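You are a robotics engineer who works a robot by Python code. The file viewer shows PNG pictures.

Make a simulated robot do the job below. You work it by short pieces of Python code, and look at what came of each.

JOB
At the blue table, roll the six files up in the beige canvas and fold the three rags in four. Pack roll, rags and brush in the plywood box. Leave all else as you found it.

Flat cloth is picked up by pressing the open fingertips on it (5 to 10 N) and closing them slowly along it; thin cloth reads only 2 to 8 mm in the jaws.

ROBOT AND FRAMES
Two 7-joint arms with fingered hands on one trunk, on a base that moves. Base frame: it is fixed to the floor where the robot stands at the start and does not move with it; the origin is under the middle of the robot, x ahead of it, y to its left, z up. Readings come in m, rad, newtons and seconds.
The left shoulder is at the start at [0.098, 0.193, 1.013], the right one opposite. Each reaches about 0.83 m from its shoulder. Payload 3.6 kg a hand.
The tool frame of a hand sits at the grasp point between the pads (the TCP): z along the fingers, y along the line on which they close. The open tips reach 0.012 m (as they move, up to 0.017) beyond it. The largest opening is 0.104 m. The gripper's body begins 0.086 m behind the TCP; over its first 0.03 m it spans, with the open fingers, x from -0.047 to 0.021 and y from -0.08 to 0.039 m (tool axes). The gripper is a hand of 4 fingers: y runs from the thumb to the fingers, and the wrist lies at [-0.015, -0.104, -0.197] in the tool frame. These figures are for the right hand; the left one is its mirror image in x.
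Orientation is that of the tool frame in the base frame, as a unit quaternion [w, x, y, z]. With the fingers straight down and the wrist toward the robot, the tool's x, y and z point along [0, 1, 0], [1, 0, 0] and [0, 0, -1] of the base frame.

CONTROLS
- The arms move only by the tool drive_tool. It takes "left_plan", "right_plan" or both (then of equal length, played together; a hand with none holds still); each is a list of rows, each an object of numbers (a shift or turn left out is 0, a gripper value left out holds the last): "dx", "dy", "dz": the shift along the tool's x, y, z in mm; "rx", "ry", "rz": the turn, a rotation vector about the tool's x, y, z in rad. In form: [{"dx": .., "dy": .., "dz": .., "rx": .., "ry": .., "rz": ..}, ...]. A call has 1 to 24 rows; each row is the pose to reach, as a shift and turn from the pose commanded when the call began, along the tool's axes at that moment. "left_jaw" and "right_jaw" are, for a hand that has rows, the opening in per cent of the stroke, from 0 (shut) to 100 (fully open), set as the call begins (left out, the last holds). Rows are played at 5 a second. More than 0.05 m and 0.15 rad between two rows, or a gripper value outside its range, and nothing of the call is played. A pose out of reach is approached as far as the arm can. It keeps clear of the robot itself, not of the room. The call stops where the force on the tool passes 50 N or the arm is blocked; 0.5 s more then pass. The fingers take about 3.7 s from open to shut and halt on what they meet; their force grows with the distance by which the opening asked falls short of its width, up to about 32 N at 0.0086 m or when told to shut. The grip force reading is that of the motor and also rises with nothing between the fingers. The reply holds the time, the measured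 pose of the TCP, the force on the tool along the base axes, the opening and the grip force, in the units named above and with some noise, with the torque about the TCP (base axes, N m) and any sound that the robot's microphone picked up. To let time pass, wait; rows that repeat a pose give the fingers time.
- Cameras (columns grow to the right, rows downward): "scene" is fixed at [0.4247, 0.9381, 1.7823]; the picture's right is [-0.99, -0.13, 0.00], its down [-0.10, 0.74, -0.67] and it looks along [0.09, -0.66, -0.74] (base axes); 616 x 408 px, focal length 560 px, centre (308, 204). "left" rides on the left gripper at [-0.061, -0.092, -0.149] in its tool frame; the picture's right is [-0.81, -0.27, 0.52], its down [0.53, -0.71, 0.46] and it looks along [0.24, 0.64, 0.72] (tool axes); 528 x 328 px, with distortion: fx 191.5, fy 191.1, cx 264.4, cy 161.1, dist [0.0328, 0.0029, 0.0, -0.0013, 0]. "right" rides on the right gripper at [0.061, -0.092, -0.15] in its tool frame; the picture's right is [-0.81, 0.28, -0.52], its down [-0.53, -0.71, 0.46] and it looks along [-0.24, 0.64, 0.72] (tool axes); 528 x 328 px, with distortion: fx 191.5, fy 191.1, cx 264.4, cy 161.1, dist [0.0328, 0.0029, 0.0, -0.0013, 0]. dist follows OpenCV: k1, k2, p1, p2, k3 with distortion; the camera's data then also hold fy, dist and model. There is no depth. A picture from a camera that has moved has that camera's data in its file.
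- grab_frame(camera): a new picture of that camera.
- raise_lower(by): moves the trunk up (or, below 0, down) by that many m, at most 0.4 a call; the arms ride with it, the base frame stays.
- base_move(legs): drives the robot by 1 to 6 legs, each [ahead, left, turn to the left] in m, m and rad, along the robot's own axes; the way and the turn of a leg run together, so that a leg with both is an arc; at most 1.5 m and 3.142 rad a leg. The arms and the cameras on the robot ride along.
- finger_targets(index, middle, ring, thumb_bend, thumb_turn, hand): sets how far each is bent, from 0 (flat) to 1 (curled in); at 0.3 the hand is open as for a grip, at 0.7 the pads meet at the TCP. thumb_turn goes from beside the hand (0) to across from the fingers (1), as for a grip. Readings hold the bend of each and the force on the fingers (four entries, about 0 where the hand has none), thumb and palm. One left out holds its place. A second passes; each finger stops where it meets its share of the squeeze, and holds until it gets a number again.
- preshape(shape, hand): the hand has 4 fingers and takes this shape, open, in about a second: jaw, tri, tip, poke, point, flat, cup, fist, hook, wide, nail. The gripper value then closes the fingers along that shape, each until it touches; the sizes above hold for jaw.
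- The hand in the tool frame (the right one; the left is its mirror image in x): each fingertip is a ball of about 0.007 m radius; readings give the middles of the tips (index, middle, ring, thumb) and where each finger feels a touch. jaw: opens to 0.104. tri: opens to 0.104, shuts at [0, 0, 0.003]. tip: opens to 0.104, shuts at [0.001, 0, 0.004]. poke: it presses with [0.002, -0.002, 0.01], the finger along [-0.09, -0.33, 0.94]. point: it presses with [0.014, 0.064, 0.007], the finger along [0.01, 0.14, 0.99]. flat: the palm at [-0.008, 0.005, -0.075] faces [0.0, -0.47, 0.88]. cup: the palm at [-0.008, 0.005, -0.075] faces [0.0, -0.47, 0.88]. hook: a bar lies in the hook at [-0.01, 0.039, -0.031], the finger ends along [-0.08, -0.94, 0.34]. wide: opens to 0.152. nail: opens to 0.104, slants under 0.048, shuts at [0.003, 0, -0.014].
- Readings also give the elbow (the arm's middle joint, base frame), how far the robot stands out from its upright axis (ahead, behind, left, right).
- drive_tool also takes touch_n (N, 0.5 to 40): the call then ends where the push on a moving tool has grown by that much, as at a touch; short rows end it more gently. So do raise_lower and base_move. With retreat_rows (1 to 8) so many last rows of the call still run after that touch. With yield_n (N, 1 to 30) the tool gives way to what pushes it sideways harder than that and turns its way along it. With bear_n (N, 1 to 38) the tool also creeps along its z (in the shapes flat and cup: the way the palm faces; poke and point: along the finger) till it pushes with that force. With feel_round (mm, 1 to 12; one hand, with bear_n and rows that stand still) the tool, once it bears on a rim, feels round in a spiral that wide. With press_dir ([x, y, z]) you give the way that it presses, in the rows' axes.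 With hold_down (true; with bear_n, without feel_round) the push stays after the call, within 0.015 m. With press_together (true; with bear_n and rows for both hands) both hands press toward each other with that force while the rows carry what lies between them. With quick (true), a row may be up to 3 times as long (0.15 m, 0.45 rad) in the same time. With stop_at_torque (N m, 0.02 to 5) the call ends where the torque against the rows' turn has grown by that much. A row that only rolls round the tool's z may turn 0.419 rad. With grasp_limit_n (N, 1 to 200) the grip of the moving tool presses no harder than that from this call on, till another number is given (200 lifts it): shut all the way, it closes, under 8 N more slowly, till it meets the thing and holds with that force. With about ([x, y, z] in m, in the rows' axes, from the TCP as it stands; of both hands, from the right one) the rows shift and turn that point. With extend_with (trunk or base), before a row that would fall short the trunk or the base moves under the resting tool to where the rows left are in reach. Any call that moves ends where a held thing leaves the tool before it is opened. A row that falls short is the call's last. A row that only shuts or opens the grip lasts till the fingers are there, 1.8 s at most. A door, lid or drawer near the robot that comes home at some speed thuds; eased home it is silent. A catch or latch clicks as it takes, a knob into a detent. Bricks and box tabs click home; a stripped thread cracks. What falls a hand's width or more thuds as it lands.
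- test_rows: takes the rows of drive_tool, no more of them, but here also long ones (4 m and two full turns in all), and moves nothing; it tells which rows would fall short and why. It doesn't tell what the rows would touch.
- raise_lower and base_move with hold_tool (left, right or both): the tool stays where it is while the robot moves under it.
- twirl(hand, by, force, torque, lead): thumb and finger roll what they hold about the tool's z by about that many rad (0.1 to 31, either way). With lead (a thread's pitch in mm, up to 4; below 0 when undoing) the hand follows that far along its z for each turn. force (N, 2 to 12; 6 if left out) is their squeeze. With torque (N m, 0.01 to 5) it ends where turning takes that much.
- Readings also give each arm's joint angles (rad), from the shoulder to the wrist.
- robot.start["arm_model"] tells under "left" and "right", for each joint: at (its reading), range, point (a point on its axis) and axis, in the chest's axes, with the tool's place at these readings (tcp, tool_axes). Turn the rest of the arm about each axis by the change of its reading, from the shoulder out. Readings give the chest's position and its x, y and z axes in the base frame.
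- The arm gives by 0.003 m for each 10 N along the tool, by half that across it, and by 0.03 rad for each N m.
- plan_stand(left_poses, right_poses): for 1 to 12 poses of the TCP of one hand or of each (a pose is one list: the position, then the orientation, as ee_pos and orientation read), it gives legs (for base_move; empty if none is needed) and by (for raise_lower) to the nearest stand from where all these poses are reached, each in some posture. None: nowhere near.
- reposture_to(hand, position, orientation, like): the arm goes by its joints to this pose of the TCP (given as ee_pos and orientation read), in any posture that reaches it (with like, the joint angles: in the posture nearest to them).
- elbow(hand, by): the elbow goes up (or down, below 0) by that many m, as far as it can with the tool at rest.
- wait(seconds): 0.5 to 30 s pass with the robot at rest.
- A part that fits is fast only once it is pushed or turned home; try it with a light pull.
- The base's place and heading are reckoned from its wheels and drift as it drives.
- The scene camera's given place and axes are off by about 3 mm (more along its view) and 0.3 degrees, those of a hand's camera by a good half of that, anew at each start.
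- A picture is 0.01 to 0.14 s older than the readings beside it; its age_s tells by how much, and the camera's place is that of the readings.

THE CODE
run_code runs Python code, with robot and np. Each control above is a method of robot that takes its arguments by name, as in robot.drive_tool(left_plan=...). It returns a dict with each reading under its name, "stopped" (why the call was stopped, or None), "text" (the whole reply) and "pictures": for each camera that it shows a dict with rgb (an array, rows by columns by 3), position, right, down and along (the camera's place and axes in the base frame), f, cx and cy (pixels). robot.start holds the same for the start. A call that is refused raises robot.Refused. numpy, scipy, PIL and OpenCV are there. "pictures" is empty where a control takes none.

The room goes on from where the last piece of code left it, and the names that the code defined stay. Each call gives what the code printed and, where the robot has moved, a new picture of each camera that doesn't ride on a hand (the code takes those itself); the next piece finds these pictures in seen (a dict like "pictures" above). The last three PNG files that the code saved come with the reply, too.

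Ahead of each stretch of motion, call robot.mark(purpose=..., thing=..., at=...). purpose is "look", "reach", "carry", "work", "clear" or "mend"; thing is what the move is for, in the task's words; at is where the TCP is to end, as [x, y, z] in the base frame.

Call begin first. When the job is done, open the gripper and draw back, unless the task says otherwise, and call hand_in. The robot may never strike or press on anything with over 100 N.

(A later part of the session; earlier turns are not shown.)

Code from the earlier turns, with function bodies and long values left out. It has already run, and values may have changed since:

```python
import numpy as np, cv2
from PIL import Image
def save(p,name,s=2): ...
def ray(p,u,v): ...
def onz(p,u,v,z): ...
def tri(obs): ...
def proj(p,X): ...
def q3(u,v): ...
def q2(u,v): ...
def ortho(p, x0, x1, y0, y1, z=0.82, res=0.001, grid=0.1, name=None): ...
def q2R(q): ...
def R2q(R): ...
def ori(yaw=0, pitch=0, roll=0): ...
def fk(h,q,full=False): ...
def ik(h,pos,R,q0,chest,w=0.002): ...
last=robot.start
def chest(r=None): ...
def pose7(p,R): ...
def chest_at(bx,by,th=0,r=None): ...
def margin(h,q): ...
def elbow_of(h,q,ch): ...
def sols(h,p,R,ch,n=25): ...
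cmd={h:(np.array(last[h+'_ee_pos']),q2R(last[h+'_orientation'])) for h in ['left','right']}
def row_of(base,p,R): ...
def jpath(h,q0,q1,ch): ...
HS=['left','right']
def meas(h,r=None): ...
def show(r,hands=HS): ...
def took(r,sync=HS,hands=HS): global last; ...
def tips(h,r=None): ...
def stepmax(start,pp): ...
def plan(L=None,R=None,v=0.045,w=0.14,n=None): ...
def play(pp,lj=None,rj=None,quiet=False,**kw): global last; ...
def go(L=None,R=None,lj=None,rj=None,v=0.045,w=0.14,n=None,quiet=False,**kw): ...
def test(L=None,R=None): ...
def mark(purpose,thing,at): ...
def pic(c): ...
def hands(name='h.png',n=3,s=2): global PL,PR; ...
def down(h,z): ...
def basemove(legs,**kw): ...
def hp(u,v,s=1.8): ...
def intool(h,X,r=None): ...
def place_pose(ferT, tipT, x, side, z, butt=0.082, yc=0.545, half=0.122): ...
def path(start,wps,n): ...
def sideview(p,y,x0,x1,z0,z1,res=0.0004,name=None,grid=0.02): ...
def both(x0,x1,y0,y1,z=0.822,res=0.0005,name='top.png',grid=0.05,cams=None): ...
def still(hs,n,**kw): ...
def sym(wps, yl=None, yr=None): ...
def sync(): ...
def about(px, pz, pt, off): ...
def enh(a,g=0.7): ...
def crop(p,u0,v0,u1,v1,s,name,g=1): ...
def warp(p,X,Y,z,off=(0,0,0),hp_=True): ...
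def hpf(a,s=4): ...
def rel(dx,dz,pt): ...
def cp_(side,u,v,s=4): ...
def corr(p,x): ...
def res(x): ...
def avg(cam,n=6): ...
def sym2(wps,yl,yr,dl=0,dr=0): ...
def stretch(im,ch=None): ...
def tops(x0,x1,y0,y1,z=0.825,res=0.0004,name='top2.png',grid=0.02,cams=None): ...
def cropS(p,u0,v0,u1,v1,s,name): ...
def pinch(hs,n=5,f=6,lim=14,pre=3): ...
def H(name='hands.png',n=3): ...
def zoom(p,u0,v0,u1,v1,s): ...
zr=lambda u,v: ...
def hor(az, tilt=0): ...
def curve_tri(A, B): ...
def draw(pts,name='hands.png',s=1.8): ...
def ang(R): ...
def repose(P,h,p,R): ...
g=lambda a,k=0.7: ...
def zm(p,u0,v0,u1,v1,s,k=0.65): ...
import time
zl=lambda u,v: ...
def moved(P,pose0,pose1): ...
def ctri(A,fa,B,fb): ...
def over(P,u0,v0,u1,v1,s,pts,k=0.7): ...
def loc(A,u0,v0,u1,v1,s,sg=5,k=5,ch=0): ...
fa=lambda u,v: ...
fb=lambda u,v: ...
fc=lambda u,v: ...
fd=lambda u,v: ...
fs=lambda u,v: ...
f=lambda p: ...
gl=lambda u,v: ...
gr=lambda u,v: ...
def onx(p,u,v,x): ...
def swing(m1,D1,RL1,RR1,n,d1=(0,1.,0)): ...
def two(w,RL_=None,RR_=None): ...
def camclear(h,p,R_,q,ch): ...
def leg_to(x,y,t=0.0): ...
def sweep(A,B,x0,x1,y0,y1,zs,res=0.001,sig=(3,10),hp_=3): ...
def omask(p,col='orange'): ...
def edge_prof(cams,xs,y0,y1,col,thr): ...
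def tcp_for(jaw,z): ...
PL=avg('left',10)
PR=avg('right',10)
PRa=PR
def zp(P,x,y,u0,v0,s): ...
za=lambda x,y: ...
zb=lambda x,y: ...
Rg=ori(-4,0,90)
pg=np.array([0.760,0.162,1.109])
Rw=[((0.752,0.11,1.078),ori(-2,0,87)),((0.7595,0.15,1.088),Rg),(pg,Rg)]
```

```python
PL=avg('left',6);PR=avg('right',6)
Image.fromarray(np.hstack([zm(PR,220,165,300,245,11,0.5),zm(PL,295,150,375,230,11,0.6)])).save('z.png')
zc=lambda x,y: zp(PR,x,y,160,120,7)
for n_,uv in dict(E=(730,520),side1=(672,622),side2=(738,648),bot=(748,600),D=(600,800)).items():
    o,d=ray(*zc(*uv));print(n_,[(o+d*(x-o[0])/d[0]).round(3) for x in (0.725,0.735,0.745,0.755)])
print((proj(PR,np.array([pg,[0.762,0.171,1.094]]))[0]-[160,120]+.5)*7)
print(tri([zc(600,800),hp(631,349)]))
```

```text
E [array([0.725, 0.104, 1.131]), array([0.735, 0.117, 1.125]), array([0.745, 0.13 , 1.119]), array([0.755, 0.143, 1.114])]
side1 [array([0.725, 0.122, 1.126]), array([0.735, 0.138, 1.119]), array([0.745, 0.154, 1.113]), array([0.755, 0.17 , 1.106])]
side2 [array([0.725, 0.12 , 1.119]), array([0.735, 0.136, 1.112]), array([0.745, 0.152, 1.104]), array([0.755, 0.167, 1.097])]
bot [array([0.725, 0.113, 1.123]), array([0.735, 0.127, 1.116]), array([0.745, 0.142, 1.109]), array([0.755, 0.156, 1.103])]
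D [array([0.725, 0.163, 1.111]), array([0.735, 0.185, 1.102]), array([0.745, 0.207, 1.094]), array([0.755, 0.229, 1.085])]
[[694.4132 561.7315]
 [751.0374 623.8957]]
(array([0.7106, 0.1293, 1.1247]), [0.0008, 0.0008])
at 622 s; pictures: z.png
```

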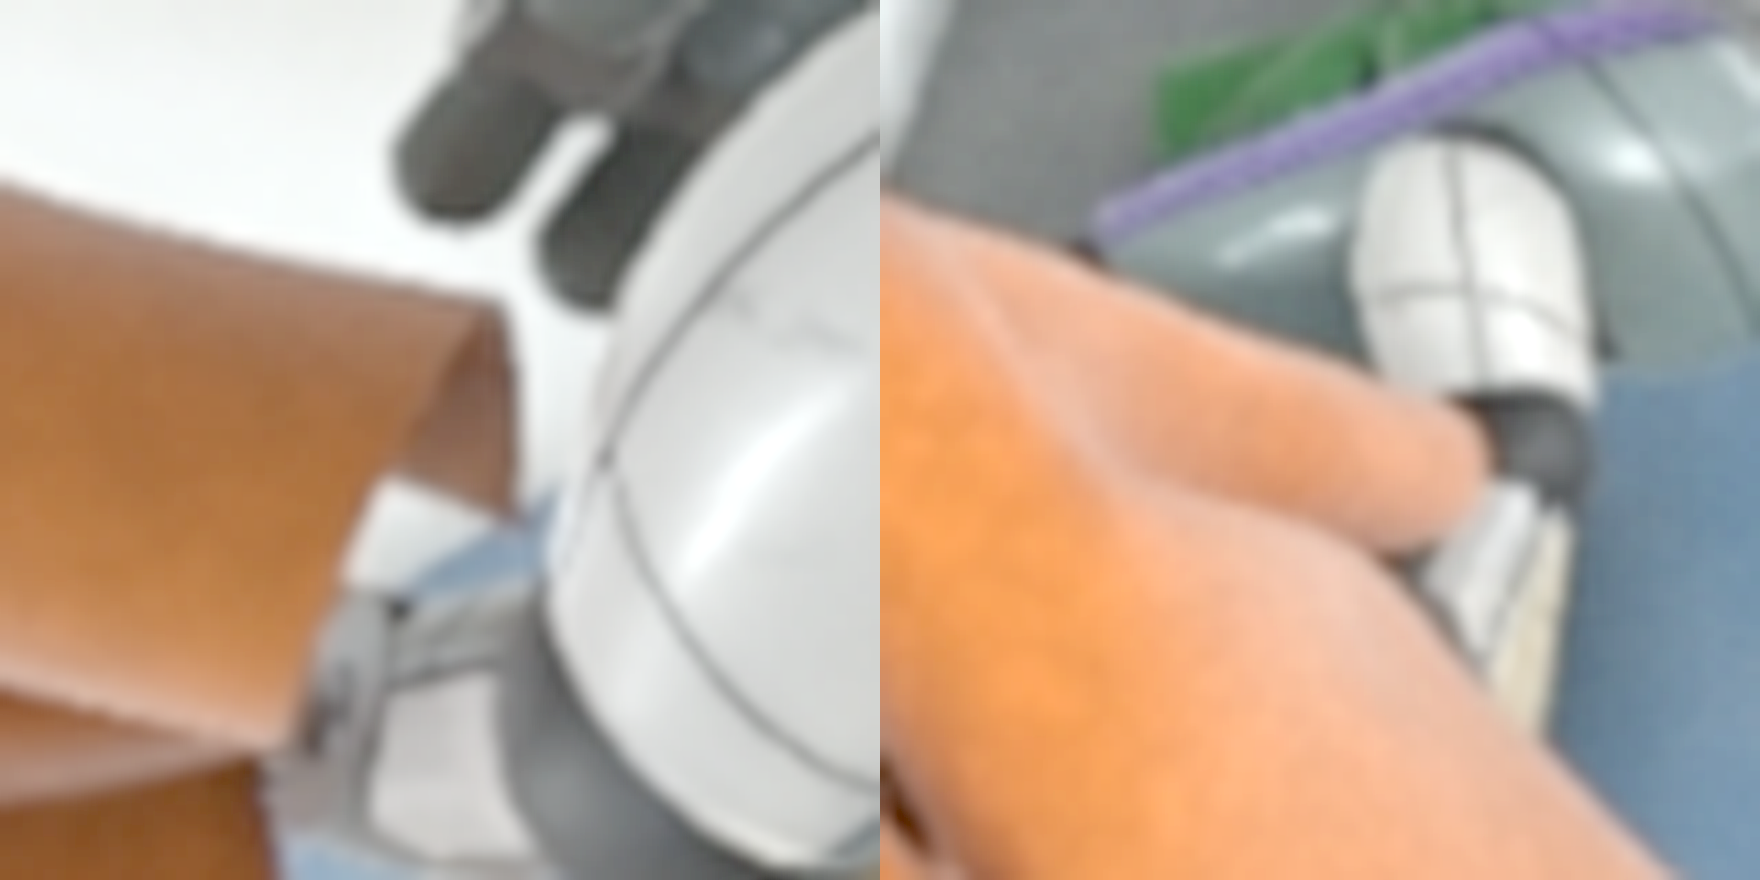

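```python
pg=np.array([0.7575,0.151,1.1125])
go(R=[(pg,Rg)],n=2,quiet=True)
r=still(['right'],6,rj=0,grasp_limit_n=24)
print(last['right_fingertips'])
H(n=4)
Image.fromarray(np.hstack([zm(PR,220,165,300,245,11,0.5),zm(PL,295,150,375,230,11,0.6)])).save('z.png')
```

```text
t 625.7 stopped: None
  right [0.7583 0.1509 1.1124] ypr [-4.2 -0.1 90.1] F [0.3, -0.1, -0.3] w 0.0 gf 24.0 ff [0.0, 0.0, 0.0, 0.0, 0.1, 0.0] q [ 2.    1.2  -1.57  2.15  2.48  0.11  0.58]
   right joints allow a turn about the tool's z of: [2.793, 0.0] | stops so far: 1
[[0.0059, 0.0033, 0.0043], [-0.012, -0.004, 0.0029], [-0.0278, 0.0007, 0.0015], [-0.0008, -0.0027, 0.0023]]
at 627 s; pictures: scene, hands.png, z.png
```

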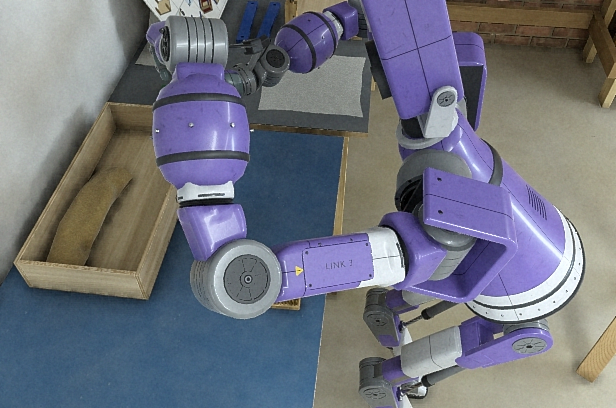

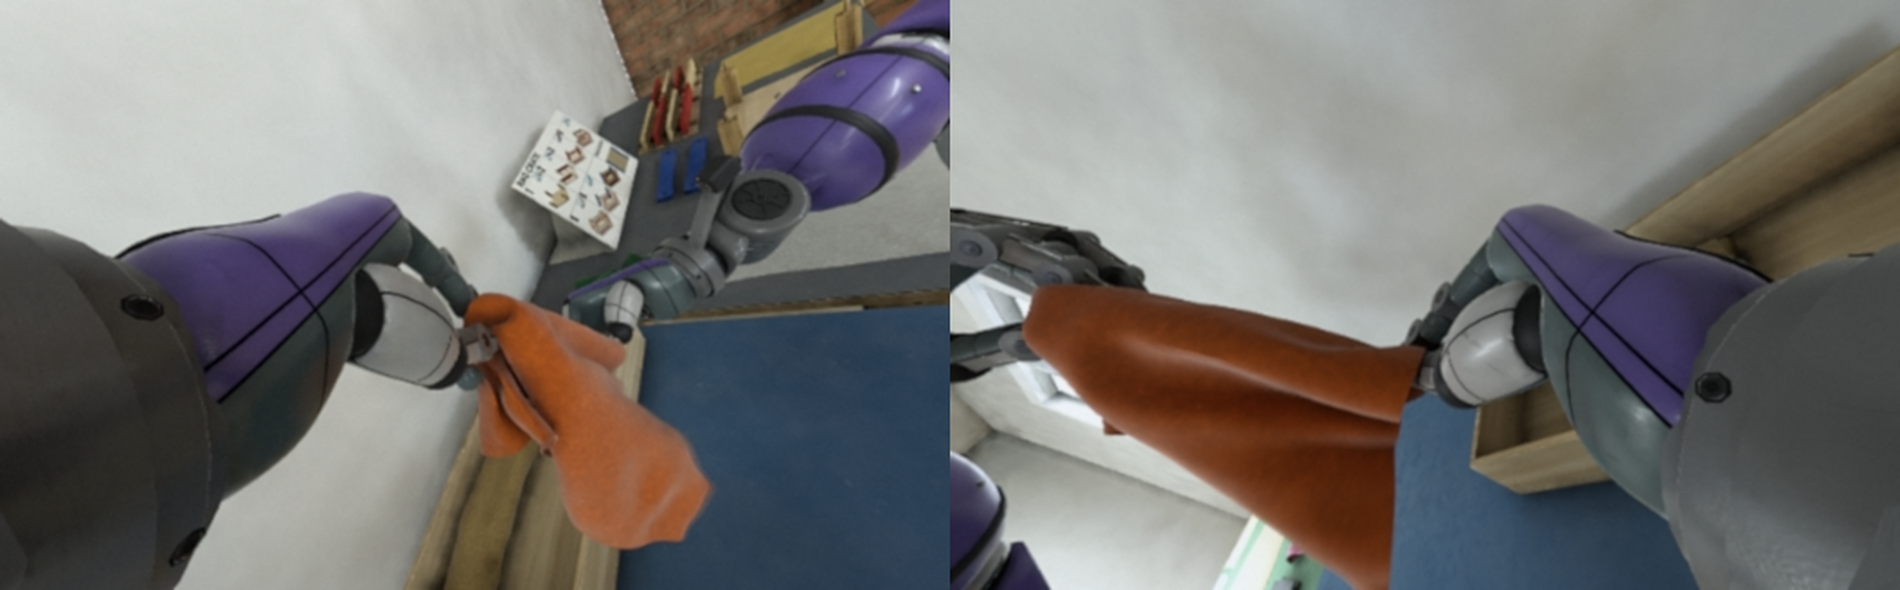

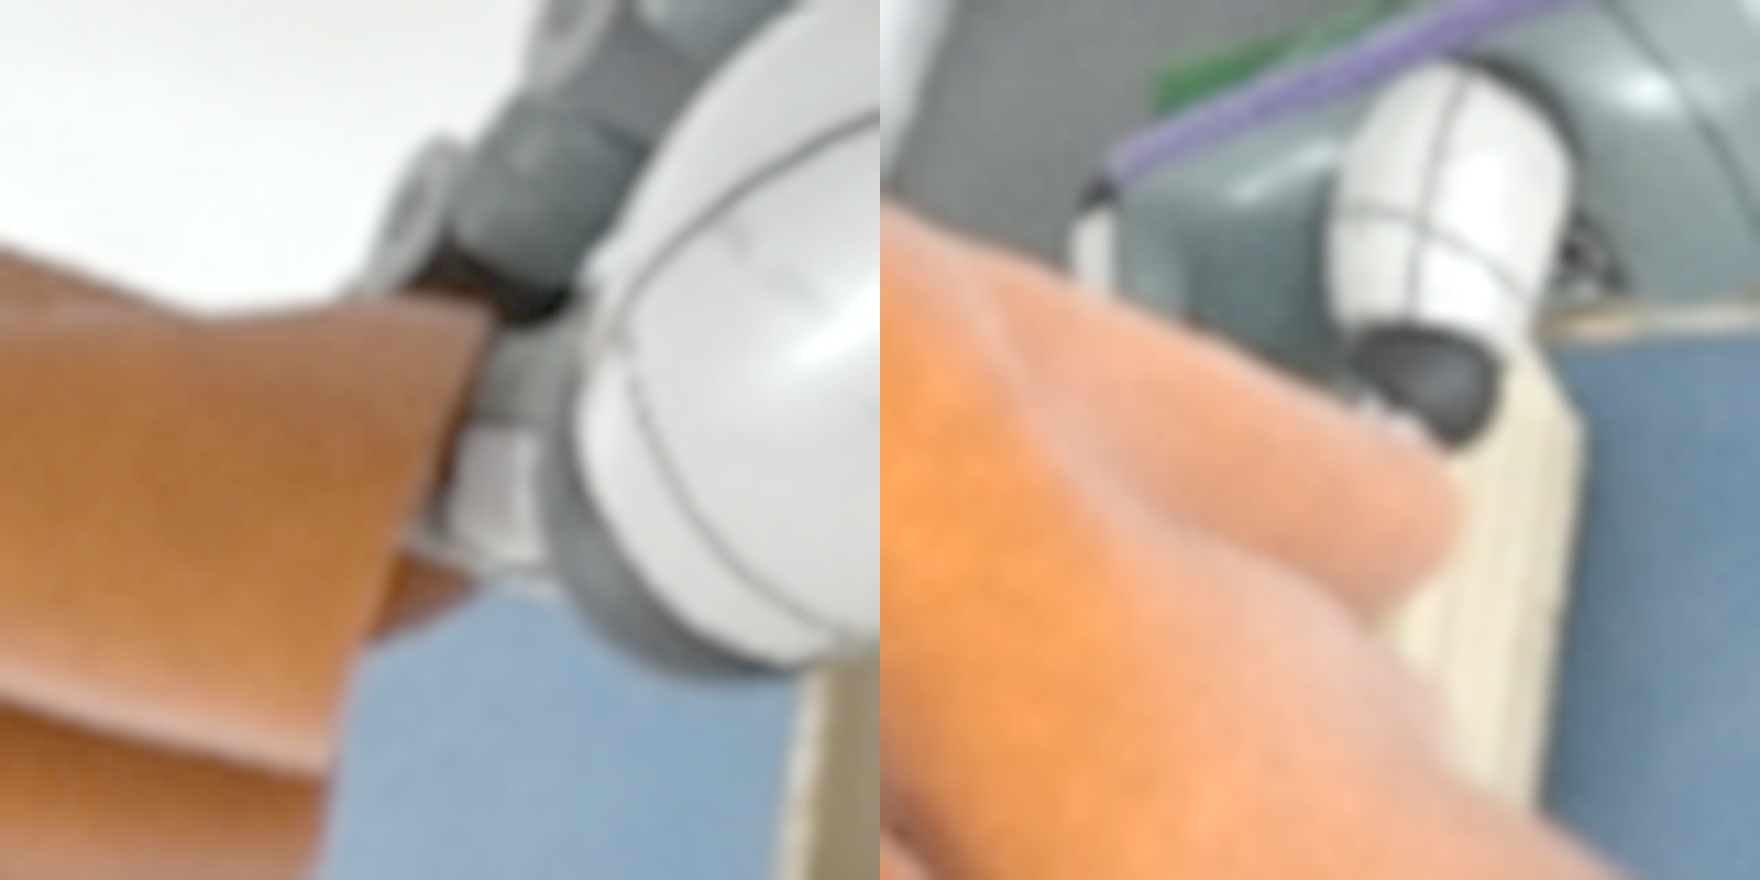

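```python
Lw=[((0.735,0.255,1.235),ori(-35,15,-22)),((0.74,0.285,1.195),ori(-18,8,-45)),((0.74,0.27,1.16),ori(-10,3,-60))]
Rw=[((0.752,0.135,1.16),ori(2,5,68)),((0.745,0.15,1.225),ori(10,14,38)),((0.74,0.185,1.275),ori(15,20,12))]
pp=plan(Lw,Rw,v=0.03,w=0.12);print([round(float(np.linalg.norm(a[0]-b[0])),3) for a,b in zip(pp['left'],pp['right'])])
t=robot.test_rows(**{h+'_plan':[row_of(cmd[h],*x) for x in pp[h]] for h in HS})['text'];print(t[:300])
if t.startswith('every'):
    mark('mend','orange rag',Rw[-1][0])
    play(pp);print(last['right_fingertips']);H()
```

```text
[0.154, 0.15, 0.145, 0.141, 0.136, 0.133, 0.131, 0.132, 0.135, 0.136, 0.136, 0.138, 0.141, 0.143]
every row is in reach
left fingertips at the last pose, as now bent (base frame): [[0.756, 0.263, 1.164], [0.733, 0.277, 1.151], [0.747, 0.284, 1.136], [0.744, 0.267, 1.164]]
right fingertips at the last pose, as now bent (base frame): [[0.742, 0.192, 1.274], [0.742, 0.173, 1.269], [0.75, 0.159, 1.2
t 630.1 stopped: None
  left [0.7398 0.2707 1.1599] ypr [-10.1   3.  -59.9] F [0.9, 0.3, 0.1] w 0.0 gf 27.9 ff [0.0, 0.1, 0.0, 0.1, 0.0, 0.0] q [ 1.89  1.01 -0.94  2.    1.7  -0.84  1.15]
  right [0.7404 0.1843 1.2757] ypr [14.6 20.2 12. ] F [0.2, -0.2, -0.4] w 0.0 gf 24.2 ff [0.1, 0.1, 0.0, 0.1, 0.0, 0.0] q [ 2.93  0.72 -1.62  1.85  1.6  -1.12  1.07]
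   left joints allow a turn about the tool's z of: [2.618, -2.618] | right joints allow a turn about the tool's z of: [1.571, -2.269] | stops so far: 1
[[0.0067, 0.0033, 0.0045], [-0.0121, -0.0031, 0.0026], [-0.0278, 0.0007, 0.0015], [-0.0004, -0.0009, 0.0014]]
at 630 s; pictures: scene, hands.png
```

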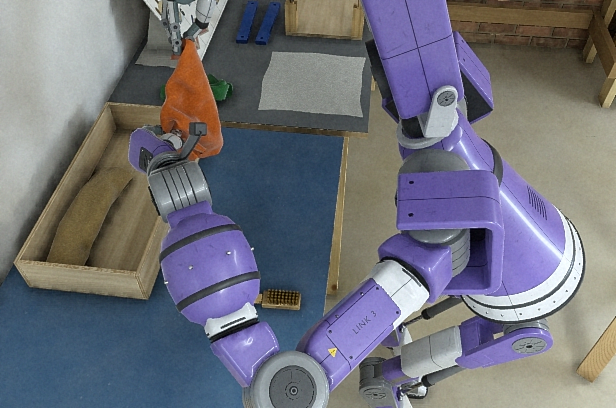

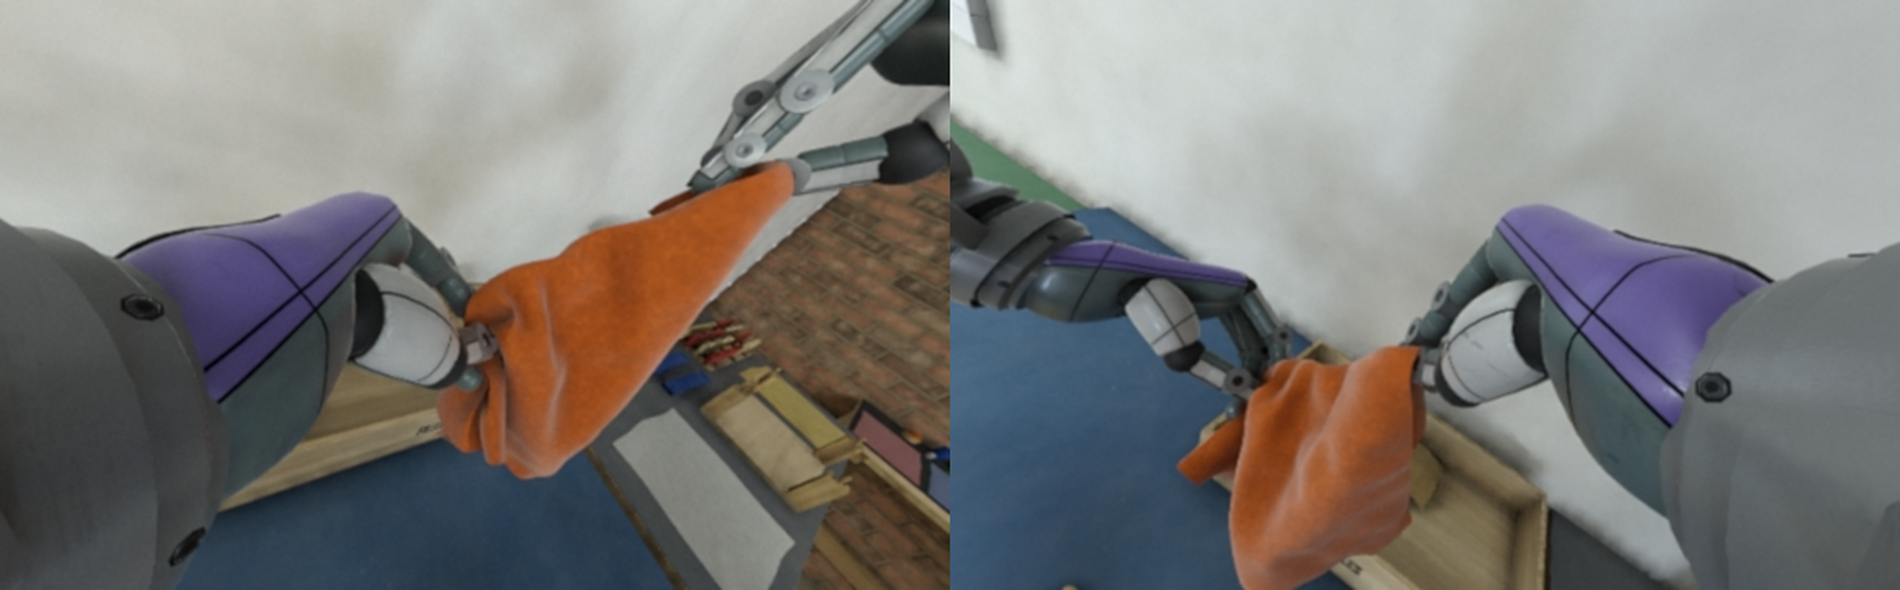

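```python
Lw=[((0.74,0.31,1.14),ori(-8,2,-66)),((0.735,0.355,1.06),ori(-5,0,-76))]
test(L=Lw)
go(L=[((0.74,0.262,1.152),ori(-10,3,-60))],n=4,lj=45,quiet=True)
go(L=Lw,v=0.03)
for _ in range(3): time.sleep(2.3);PR=avg('right',1)
H(n=6);S=avg('scene',6)
Image.fromarray(np.hstack([zm(PL,230,60,480,310,4,0.55),zm(S,130,20,280,220,5,0.7)])).save('z.png')
```

```text
every row is in reach
t 633.5 stopped: None
  left [0.7344 0.3556 1.0591] ypr [ -5.    0.1 -76.1] F [0.9, 0.4, 0.1] w 0.0474 gf 0.1 ff [0.0, 0.0, 0.1, 0.0, 0.0, 0.1] q [ 1.24  1.28 -0.71  2.02  2.26 -0.48  0.52]
   left joints allow a turn about the tool's z of: [2.443, -2.967] | stops so far: 1
at 638 s; pictures: scene, hands.png, z.png
```

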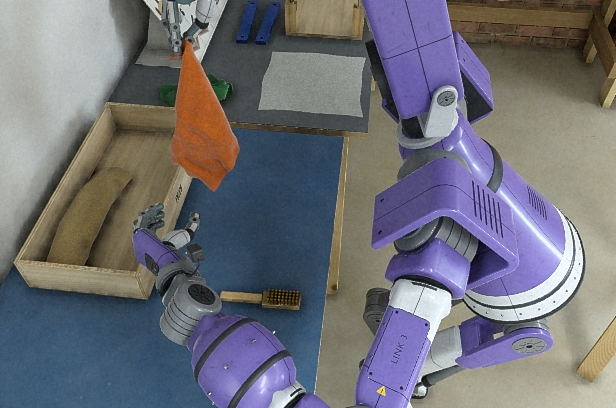

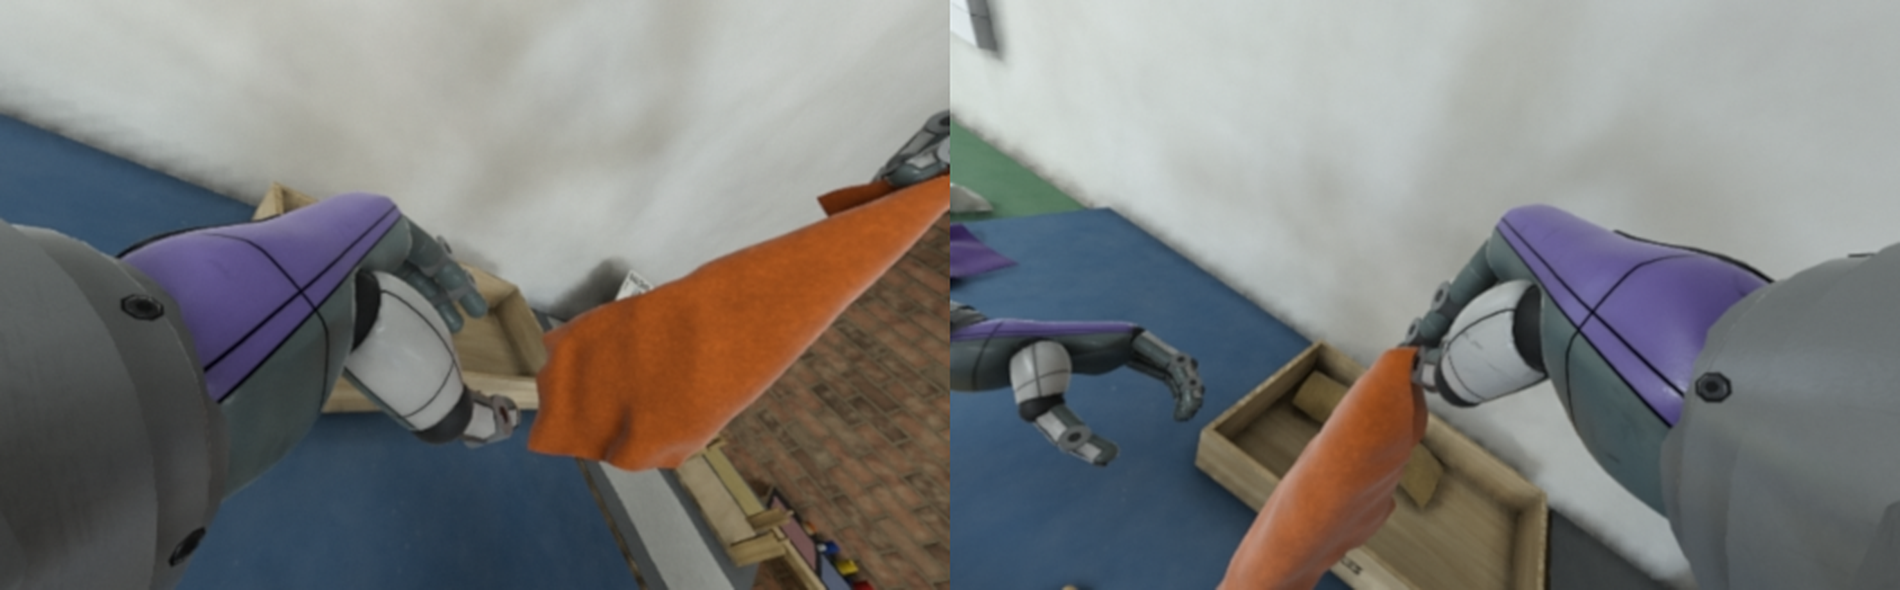

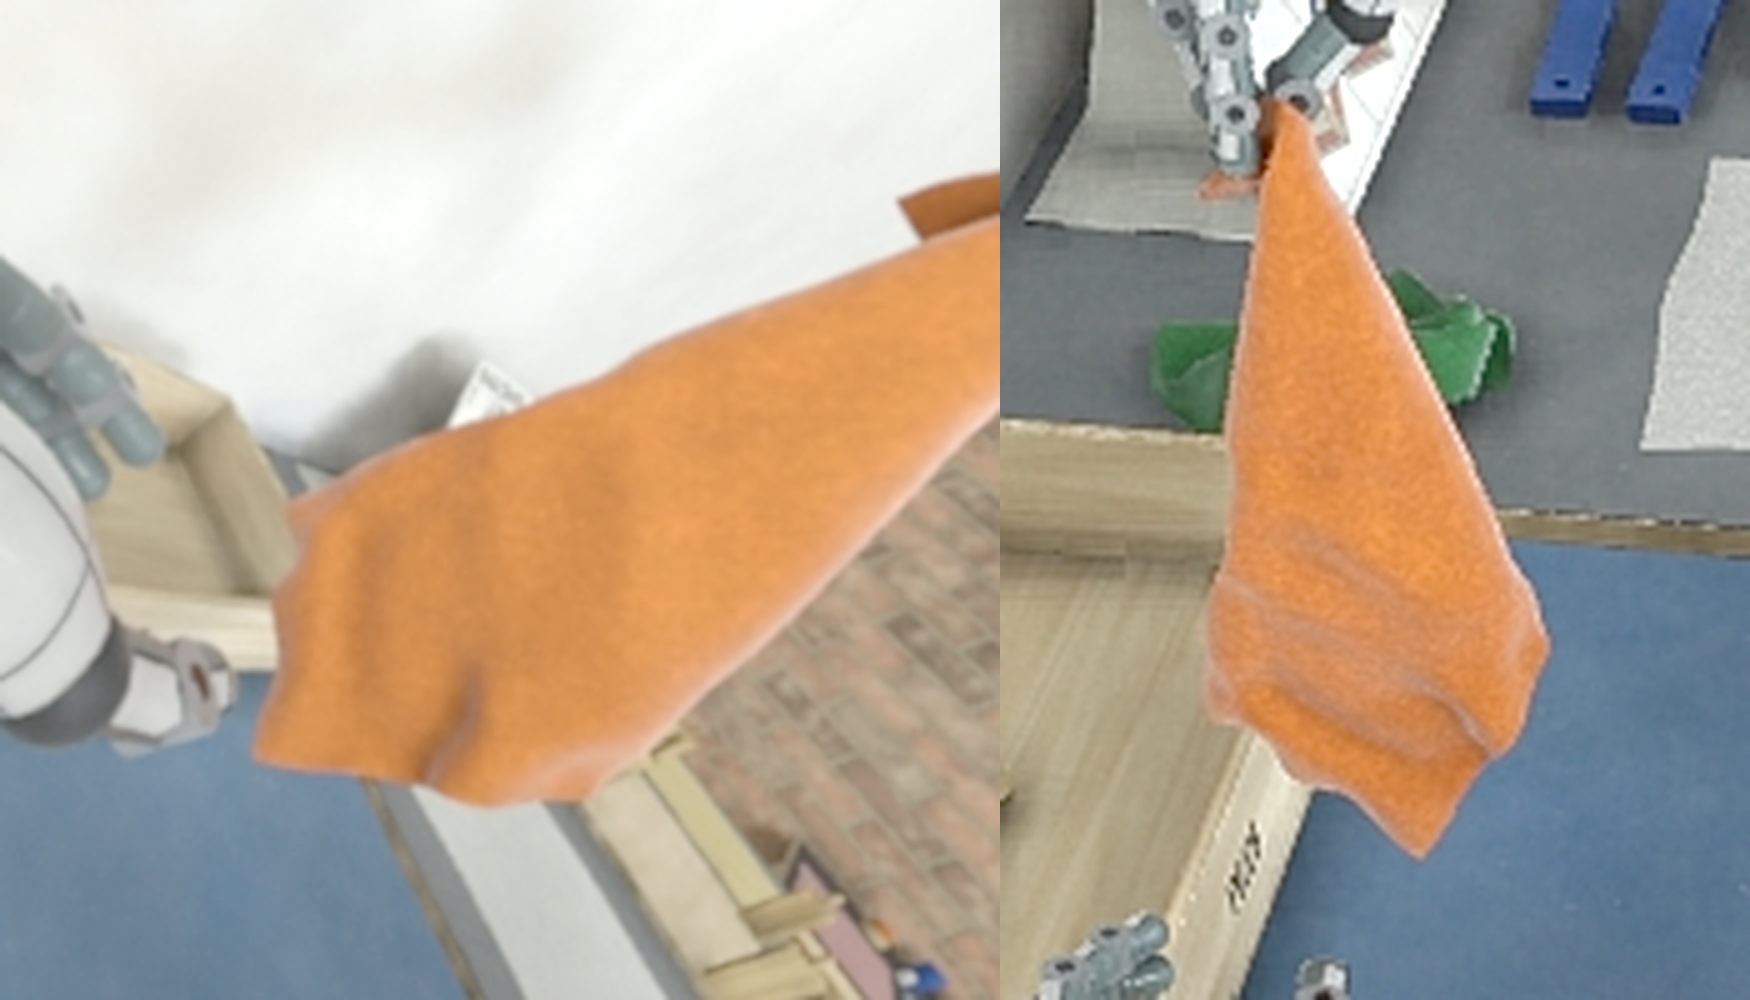

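```python
Sx=dict(S);Sx['position']=np.array(S['position'])+[0.002,0.011,0]
zl=lambda x,y: zp(PL,x,y,230,60,4); zs_=lambda x,y: zp(Sx,x-1000,y,130,20,5)
for n_,a,b in [('low',(254,765),(1422,858)),('tipA',(898,200),(1200,196)),('near side',(585,800),(1549,650)),('far side',(290,515),(1212,718)),('mid',(425,785),(1497,755))]:
    x,e=tri([zl(*a),zs_(*b)]);print(n_,x.round(3),e,round(float(np.linalg.norm(x-cmd['right'][0])),3))
Image.fromarray(zm(PR,130,170,300,328,6,0.55)).save('zr.png')
```

```text
low [0.71  0.22  0.973] [0.0004, 0.0004] 0.305
tipA [0.762 0.181 1.247] [0.0009, 0.0009] 0.036
near side [0.657 0.192 1.066] [0.0004, 0.0004] 0.225
far side [0.787 0.213 1.034] [0.0004, 0.0004] 0.247
mid [0.678 0.212 1.028] [0.0015, 0.0015] 0.256
at 638 s; pictures: zr.png
```

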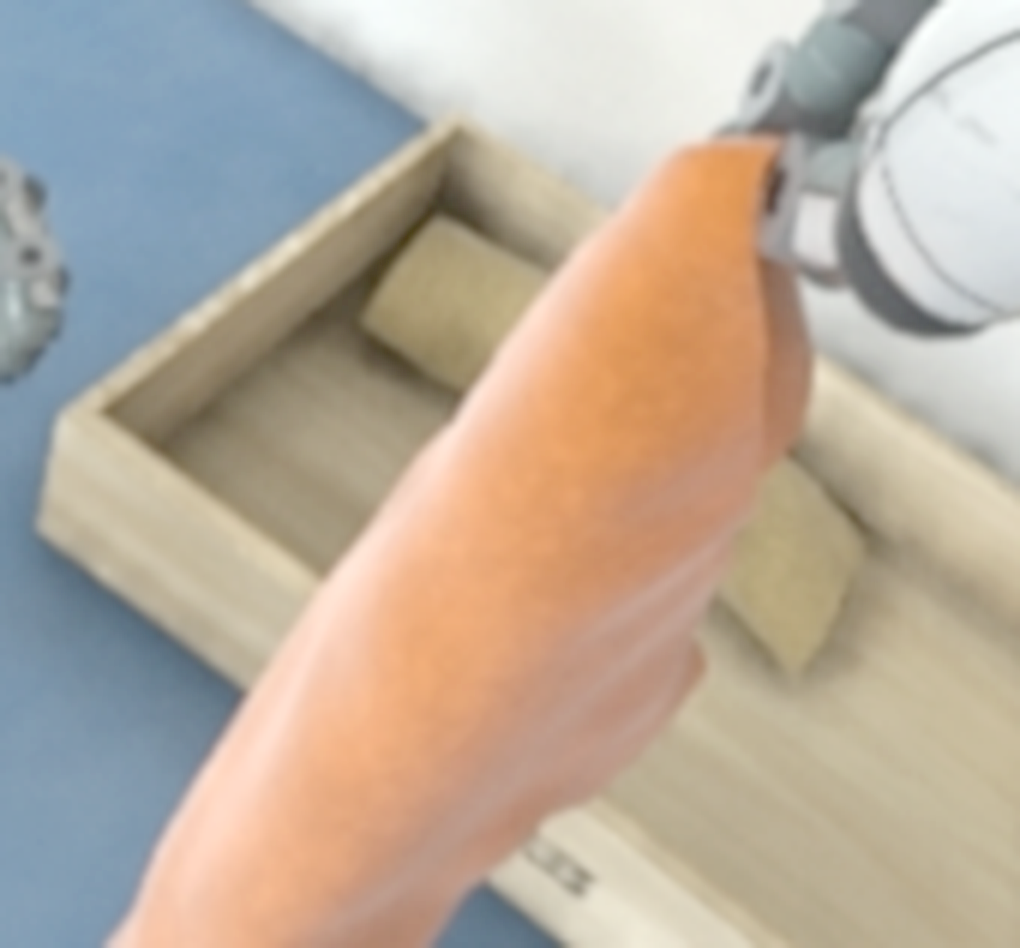

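```python
for uv in [(705,655),(540,820),(790,440),(812,370)]:
    print(uv,[onz(*zp(PR,*uv,130,170,6),z).round(3) for z in (1.02,1.06,1.1,1.2)])
pR,RR=cmd['right']
for th,pos in [(-85,(0.80,0.17,1.29)),(-100,(0.80,0.15,1.29)),(-115,(0.80,0.13,1.29))]:
  for pt,rl in [(20,12),(5,20),(0,30)]:
    R_=ori(15+th,pt,rl);q,e=ik('right',pos,R_,np.array(last['right_joint angles']),chest(last));print(th,pt,rl,round(e,4),q.round(2),camclear('right',pos,R_,q,chest(last)))
```

```text
(705, 655) [array([0.829, 0.133, 1.02 ]), array([0.804, 0.137, 1.06 ]), array([0.78 , 0.142, 1.1  ]), array([0.718, 0.153, 1.2  ])]
(540, 820) [array([0.765, 0.153, 1.02 ]), array([0.747, 0.156, 1.06 ]), array([0.729, 0.158, 1.1  ]), array([0.684, 0.164, 1.2  ])]
(790, 440) [array([0.918, 0.14 , 1.02 ]), array([0.884, 0.144, 1.06 ]), array([0.85 , 0.148, 1.1  ]), array([0.764, 0.157, 1.2  ])]
(812, 370) [array([0.954, 0.146, 1.02 ]), array([0.916, 0.149, 1.06 ]), array([0.878, 0.152, 1.1  ]), array([0.782, 0.16 , 1.2  ])]
-85 20 12 0.0124 [ 2.95 -0.11 -1.96  0.92  1.47 -1.99  1.84] (0.091, 0.0)
-85 5 20 0.0 [ 2.95  0.07 -1.79  1.07  1.54 -1.96  2.06] (0.091, 0.0)
-85 0 30 0.0 [ 2.95  0.2  -1.73  1.28  1.52 -1.87  2.28] (0.091, 0.0)
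-100 20 12 0.0122 [ 2.95 -0.37 -2.55  0.52  1.91 -1.99  1.74] (0.091, 0.0)
-100 5 20 0.0184 [ 2.95 -0.03 -1.96  0.88  1.63 -1.99  2.13] (0.091, 0.0)
-100 0 30 0.0039 [ 2.95  0.12 -1.8   1.16  1.54 -1.99  2.41] (0.091, 0.0)
-115 20 12 0.0416 [ 2.95 -0.3  -2.55  0.61  1.9  -1.99  1.93] (0.091, 0.0)
-115 5 20 0.0242 [ 2.95 -0.28 -2.55  0.5   2.06 -1.99  2.04] (0.091, 0.0)
-115 0 30 0.0275 [ 2.95  0.03 -1.97  0.98  1.64 -1.99  2.49] (0.091, 0.0)
at 638 s; pictures: none, as the robot has not moved
```

```python
Rw=[((0.79,0.16,1.272),ori(-25,15,15)),((0.83,0.135,1.262),ori(-62,10,18))]
Lw=[((0.70,0.31,1.07),hor(-55,20)),((0.68,0.22,1.085),hor(-15,25))]
test(L=Lw,R=Rw)
test(L=Lw+[((0.78,0.17,1.04),hor(-10,25))],R=Rw+Rw[-1:])
q,e=ik('left',Lw[-1][0],Lw[-1][1],np.array(last['left_joint angles']),chest(last));print(q.round(2),e,elbow_of('left',q,chest(last)))
```

```text
left hand would fall short: row 5, 6, 7, 8, 9, 10, 11, 12, 13 (row 5: joint 4 at its end (1 is at the shoulder); short by 0.007 m and 0.07 rad; another posture of the arm reaches the last pose; with extend_with the robot looks for a place from which the rows are in reach)
left hand would fall short: row 5, 6, 7, 8, 9, 10, 11, 12, 13, 14, 15 (row 5: joint 4 at its end (1 is at the shoulder); short by 0.01 m and 0.105 rad; another posture of the arm reaches the last pose; with extend_with the robot looks for a place from which the rows are in reach)
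[ 0.98 -0.38 -0.92  2.32  1.87  1.99 -1.53] 0.0002712486004157536 [0.4468 0.2734 0.8866]
at 638 s; pictures: scene
```

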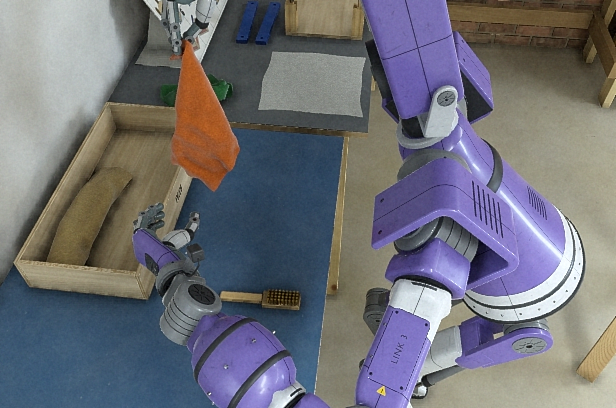

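```python
for yw_,pt,rl,pos in [(145,5,5,(0.67,0.19,1.265)),(160,5,0,(0.66,0.19,1.26)),(175,0,0,(0.66,0.19,1.26)),(175,0,-15,(0.66,0.19,1.26))]:
    Rw=[((0.72,0.19,1.275),ori(60,14,10)),((0.69,0.19,1.27),ori(105,9,7)),(pos,ori(yw_,pt,rl))]
    print(yw_,pt,rl,end=' ');test(R=Rw)
for az in (-105,-120,-135):
    Lw=[((0.72,0.32,1.07),hor(az,25)),((0.68,0.24,1.045),hor(az,25))]
    print(az,end=' ');test(L=Lw)
```

```text
145 5 5 right hand would fall short: row 17, 18, 19 (row 17: joint 5, 6 at its end (1 is at the shoulder); short by 0.002 m and 0.122 rad; the last pose is in reach with the trunk moved by 0.1 m; with extend_with the robot looks for a place from which the rows are in reach)
160 5 0 right hand would fall short: row 17, 18, 19, 20 (row 17: joint 5, 6 at its end (1 is at the shoulder); short by 0.004 m and 0.157 rad; the last pose is in reach with the trunk moved by 0.1 m; with extend_with the robot looks for a place from which the rows are in reach)
175 0 0 right hand would fall short: row 17, 18, 19, 20, 21, 22 (row 17: joint 5, 6 at its end (1 is at the shoulder); short by 0.003 m and 0.157 rad; the last pose is in reach with the trunk moved by 0.1 m; with extend_with the robot looks for a place from which the rows are in reach)
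175 0 -15 right hand would fall short: row 20, 21, 22, 23 (row 20: joint 5, 6 at its end (1 is at the shoulder); short by 0.001 m and 0.14 rad; the last pose is in reach with the trunk moved by 0.05 m; with extend_with the robot looks for a place from which the rows are in reach)
-105 every row is in reach
-120 every row is in reach
-135 every row is in reach
at 638 s; pictures: scene
```

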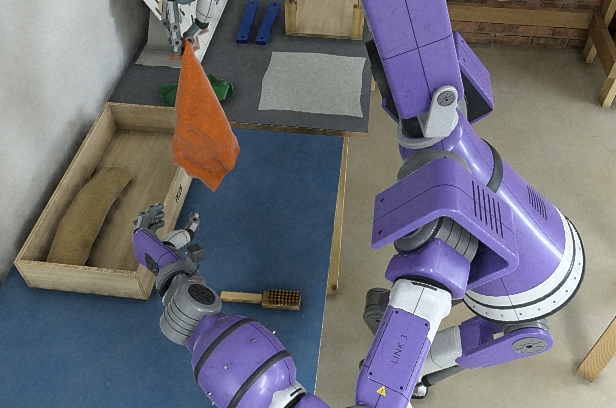

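```python
for yw_,pt,rl,pos in [(145,20,0,(0.66,0.19,1.2)),(160,20,-10,(0.66,0.19,1.2)),(175,20,-15,(0.64,0.19,1.19)),(175,10,-15,(0.64,0.19,1.19)),(190,10,-20,(0.63,0.19,1.18))]:
    Rw=[((0.715,0.19,1.255),ori(60,20,6)),((0.685,0.19,1.225),ori(110,(20+pt)/2,rl/2)),(pos,ori(yw_,pt,rl))]
    print(yw_,pt,rl,end=' ');test(R=Rw)
```

```text
145 20 0 every row is in reach
160 20 -10 every row is in reach
175 20 -15 right hand would fall short: row 21, 22 (row 21: joint 5, 6 at its end (1 is at the shoulder); short by 0.003 m and 0.07 rad; the last pose is in reach with the trunk moved by 0.05 m; with extend_with the robot looks for a place from which the rows are in reach)
175 10 -15 every row is in reach
190 10 -20 right hand would fall short: row 23, 24 (row 23: joint 5, 6 at its end (1 is at the shoulder); short by 0.003 m and 0.105 rad; the last pose is in reach with the trunk moved by 0.05 m; with extend_with the robot looks for a place from which the rows are in reach)
at 638 s; pictures: scene
```

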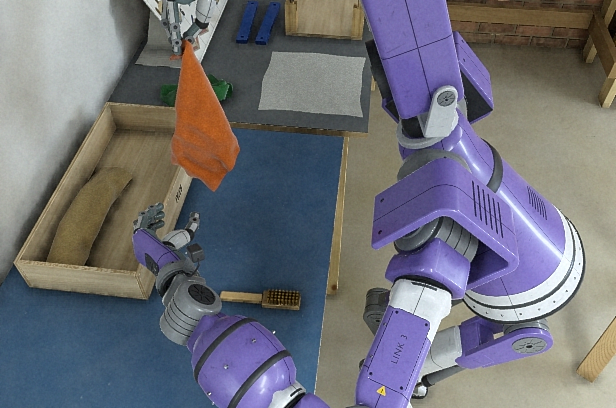

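```python
Rw=[((0.715,0.19,1.255),ori(60,20,6)),((0.685,0.19,1.225),ori(110,20,-5)),((0.66,0.19,1.2),ori(160,20,-10))]
Lw=[((0.70,0.345,1.005),hor(-108,22))]
mark('mend','orange rag',Rw[-1][0])
go(L=Lw,R=Rw,w=0.125,lj=32)
for _ in range(3): time.sleep(2.3);PR=avg('right',1)
H(n=6);S=avg('scene',6)
Image.fromarray(np.hstack([zm(PL,230,60,480,310,4,0.55),zm(S,170,40,320,240,5,0.7)])).save('z.png')
```

```text
t 643.1 stopped: None
  left [0.6998 0.3449 1.0044] ypr [-18.2   0.3 -68.1] F [0.5, 0.2, -0.4] w 0.0337 gf 0.0 ff [0.0, 0.1, 0.0, 0.0, 0.0, 0.1] q [ 1.21  1.22 -0.73  1.96  2.3  -0.7   0.27]
  right [0.6603 0.1898 1.1994] ypr [159.6  20.   -9.8] F [0.6, -0.2, -0.7] w 0.0 gf 24.2 ff [0.0, 0.1, 0.0, 0.1, 0.1, 0.0] q [ 2.47  0.33 -1.47  1.03  2.86 -2.01 -1.6 ]
   left joints allow a turn about the tool's z of: [2.094, -2.967] | right joints allow a turn about the tool's z of: [4.014, 0.0] | stops so far: 1
at 646 s; pictures: scene, hands.png, z.png
```

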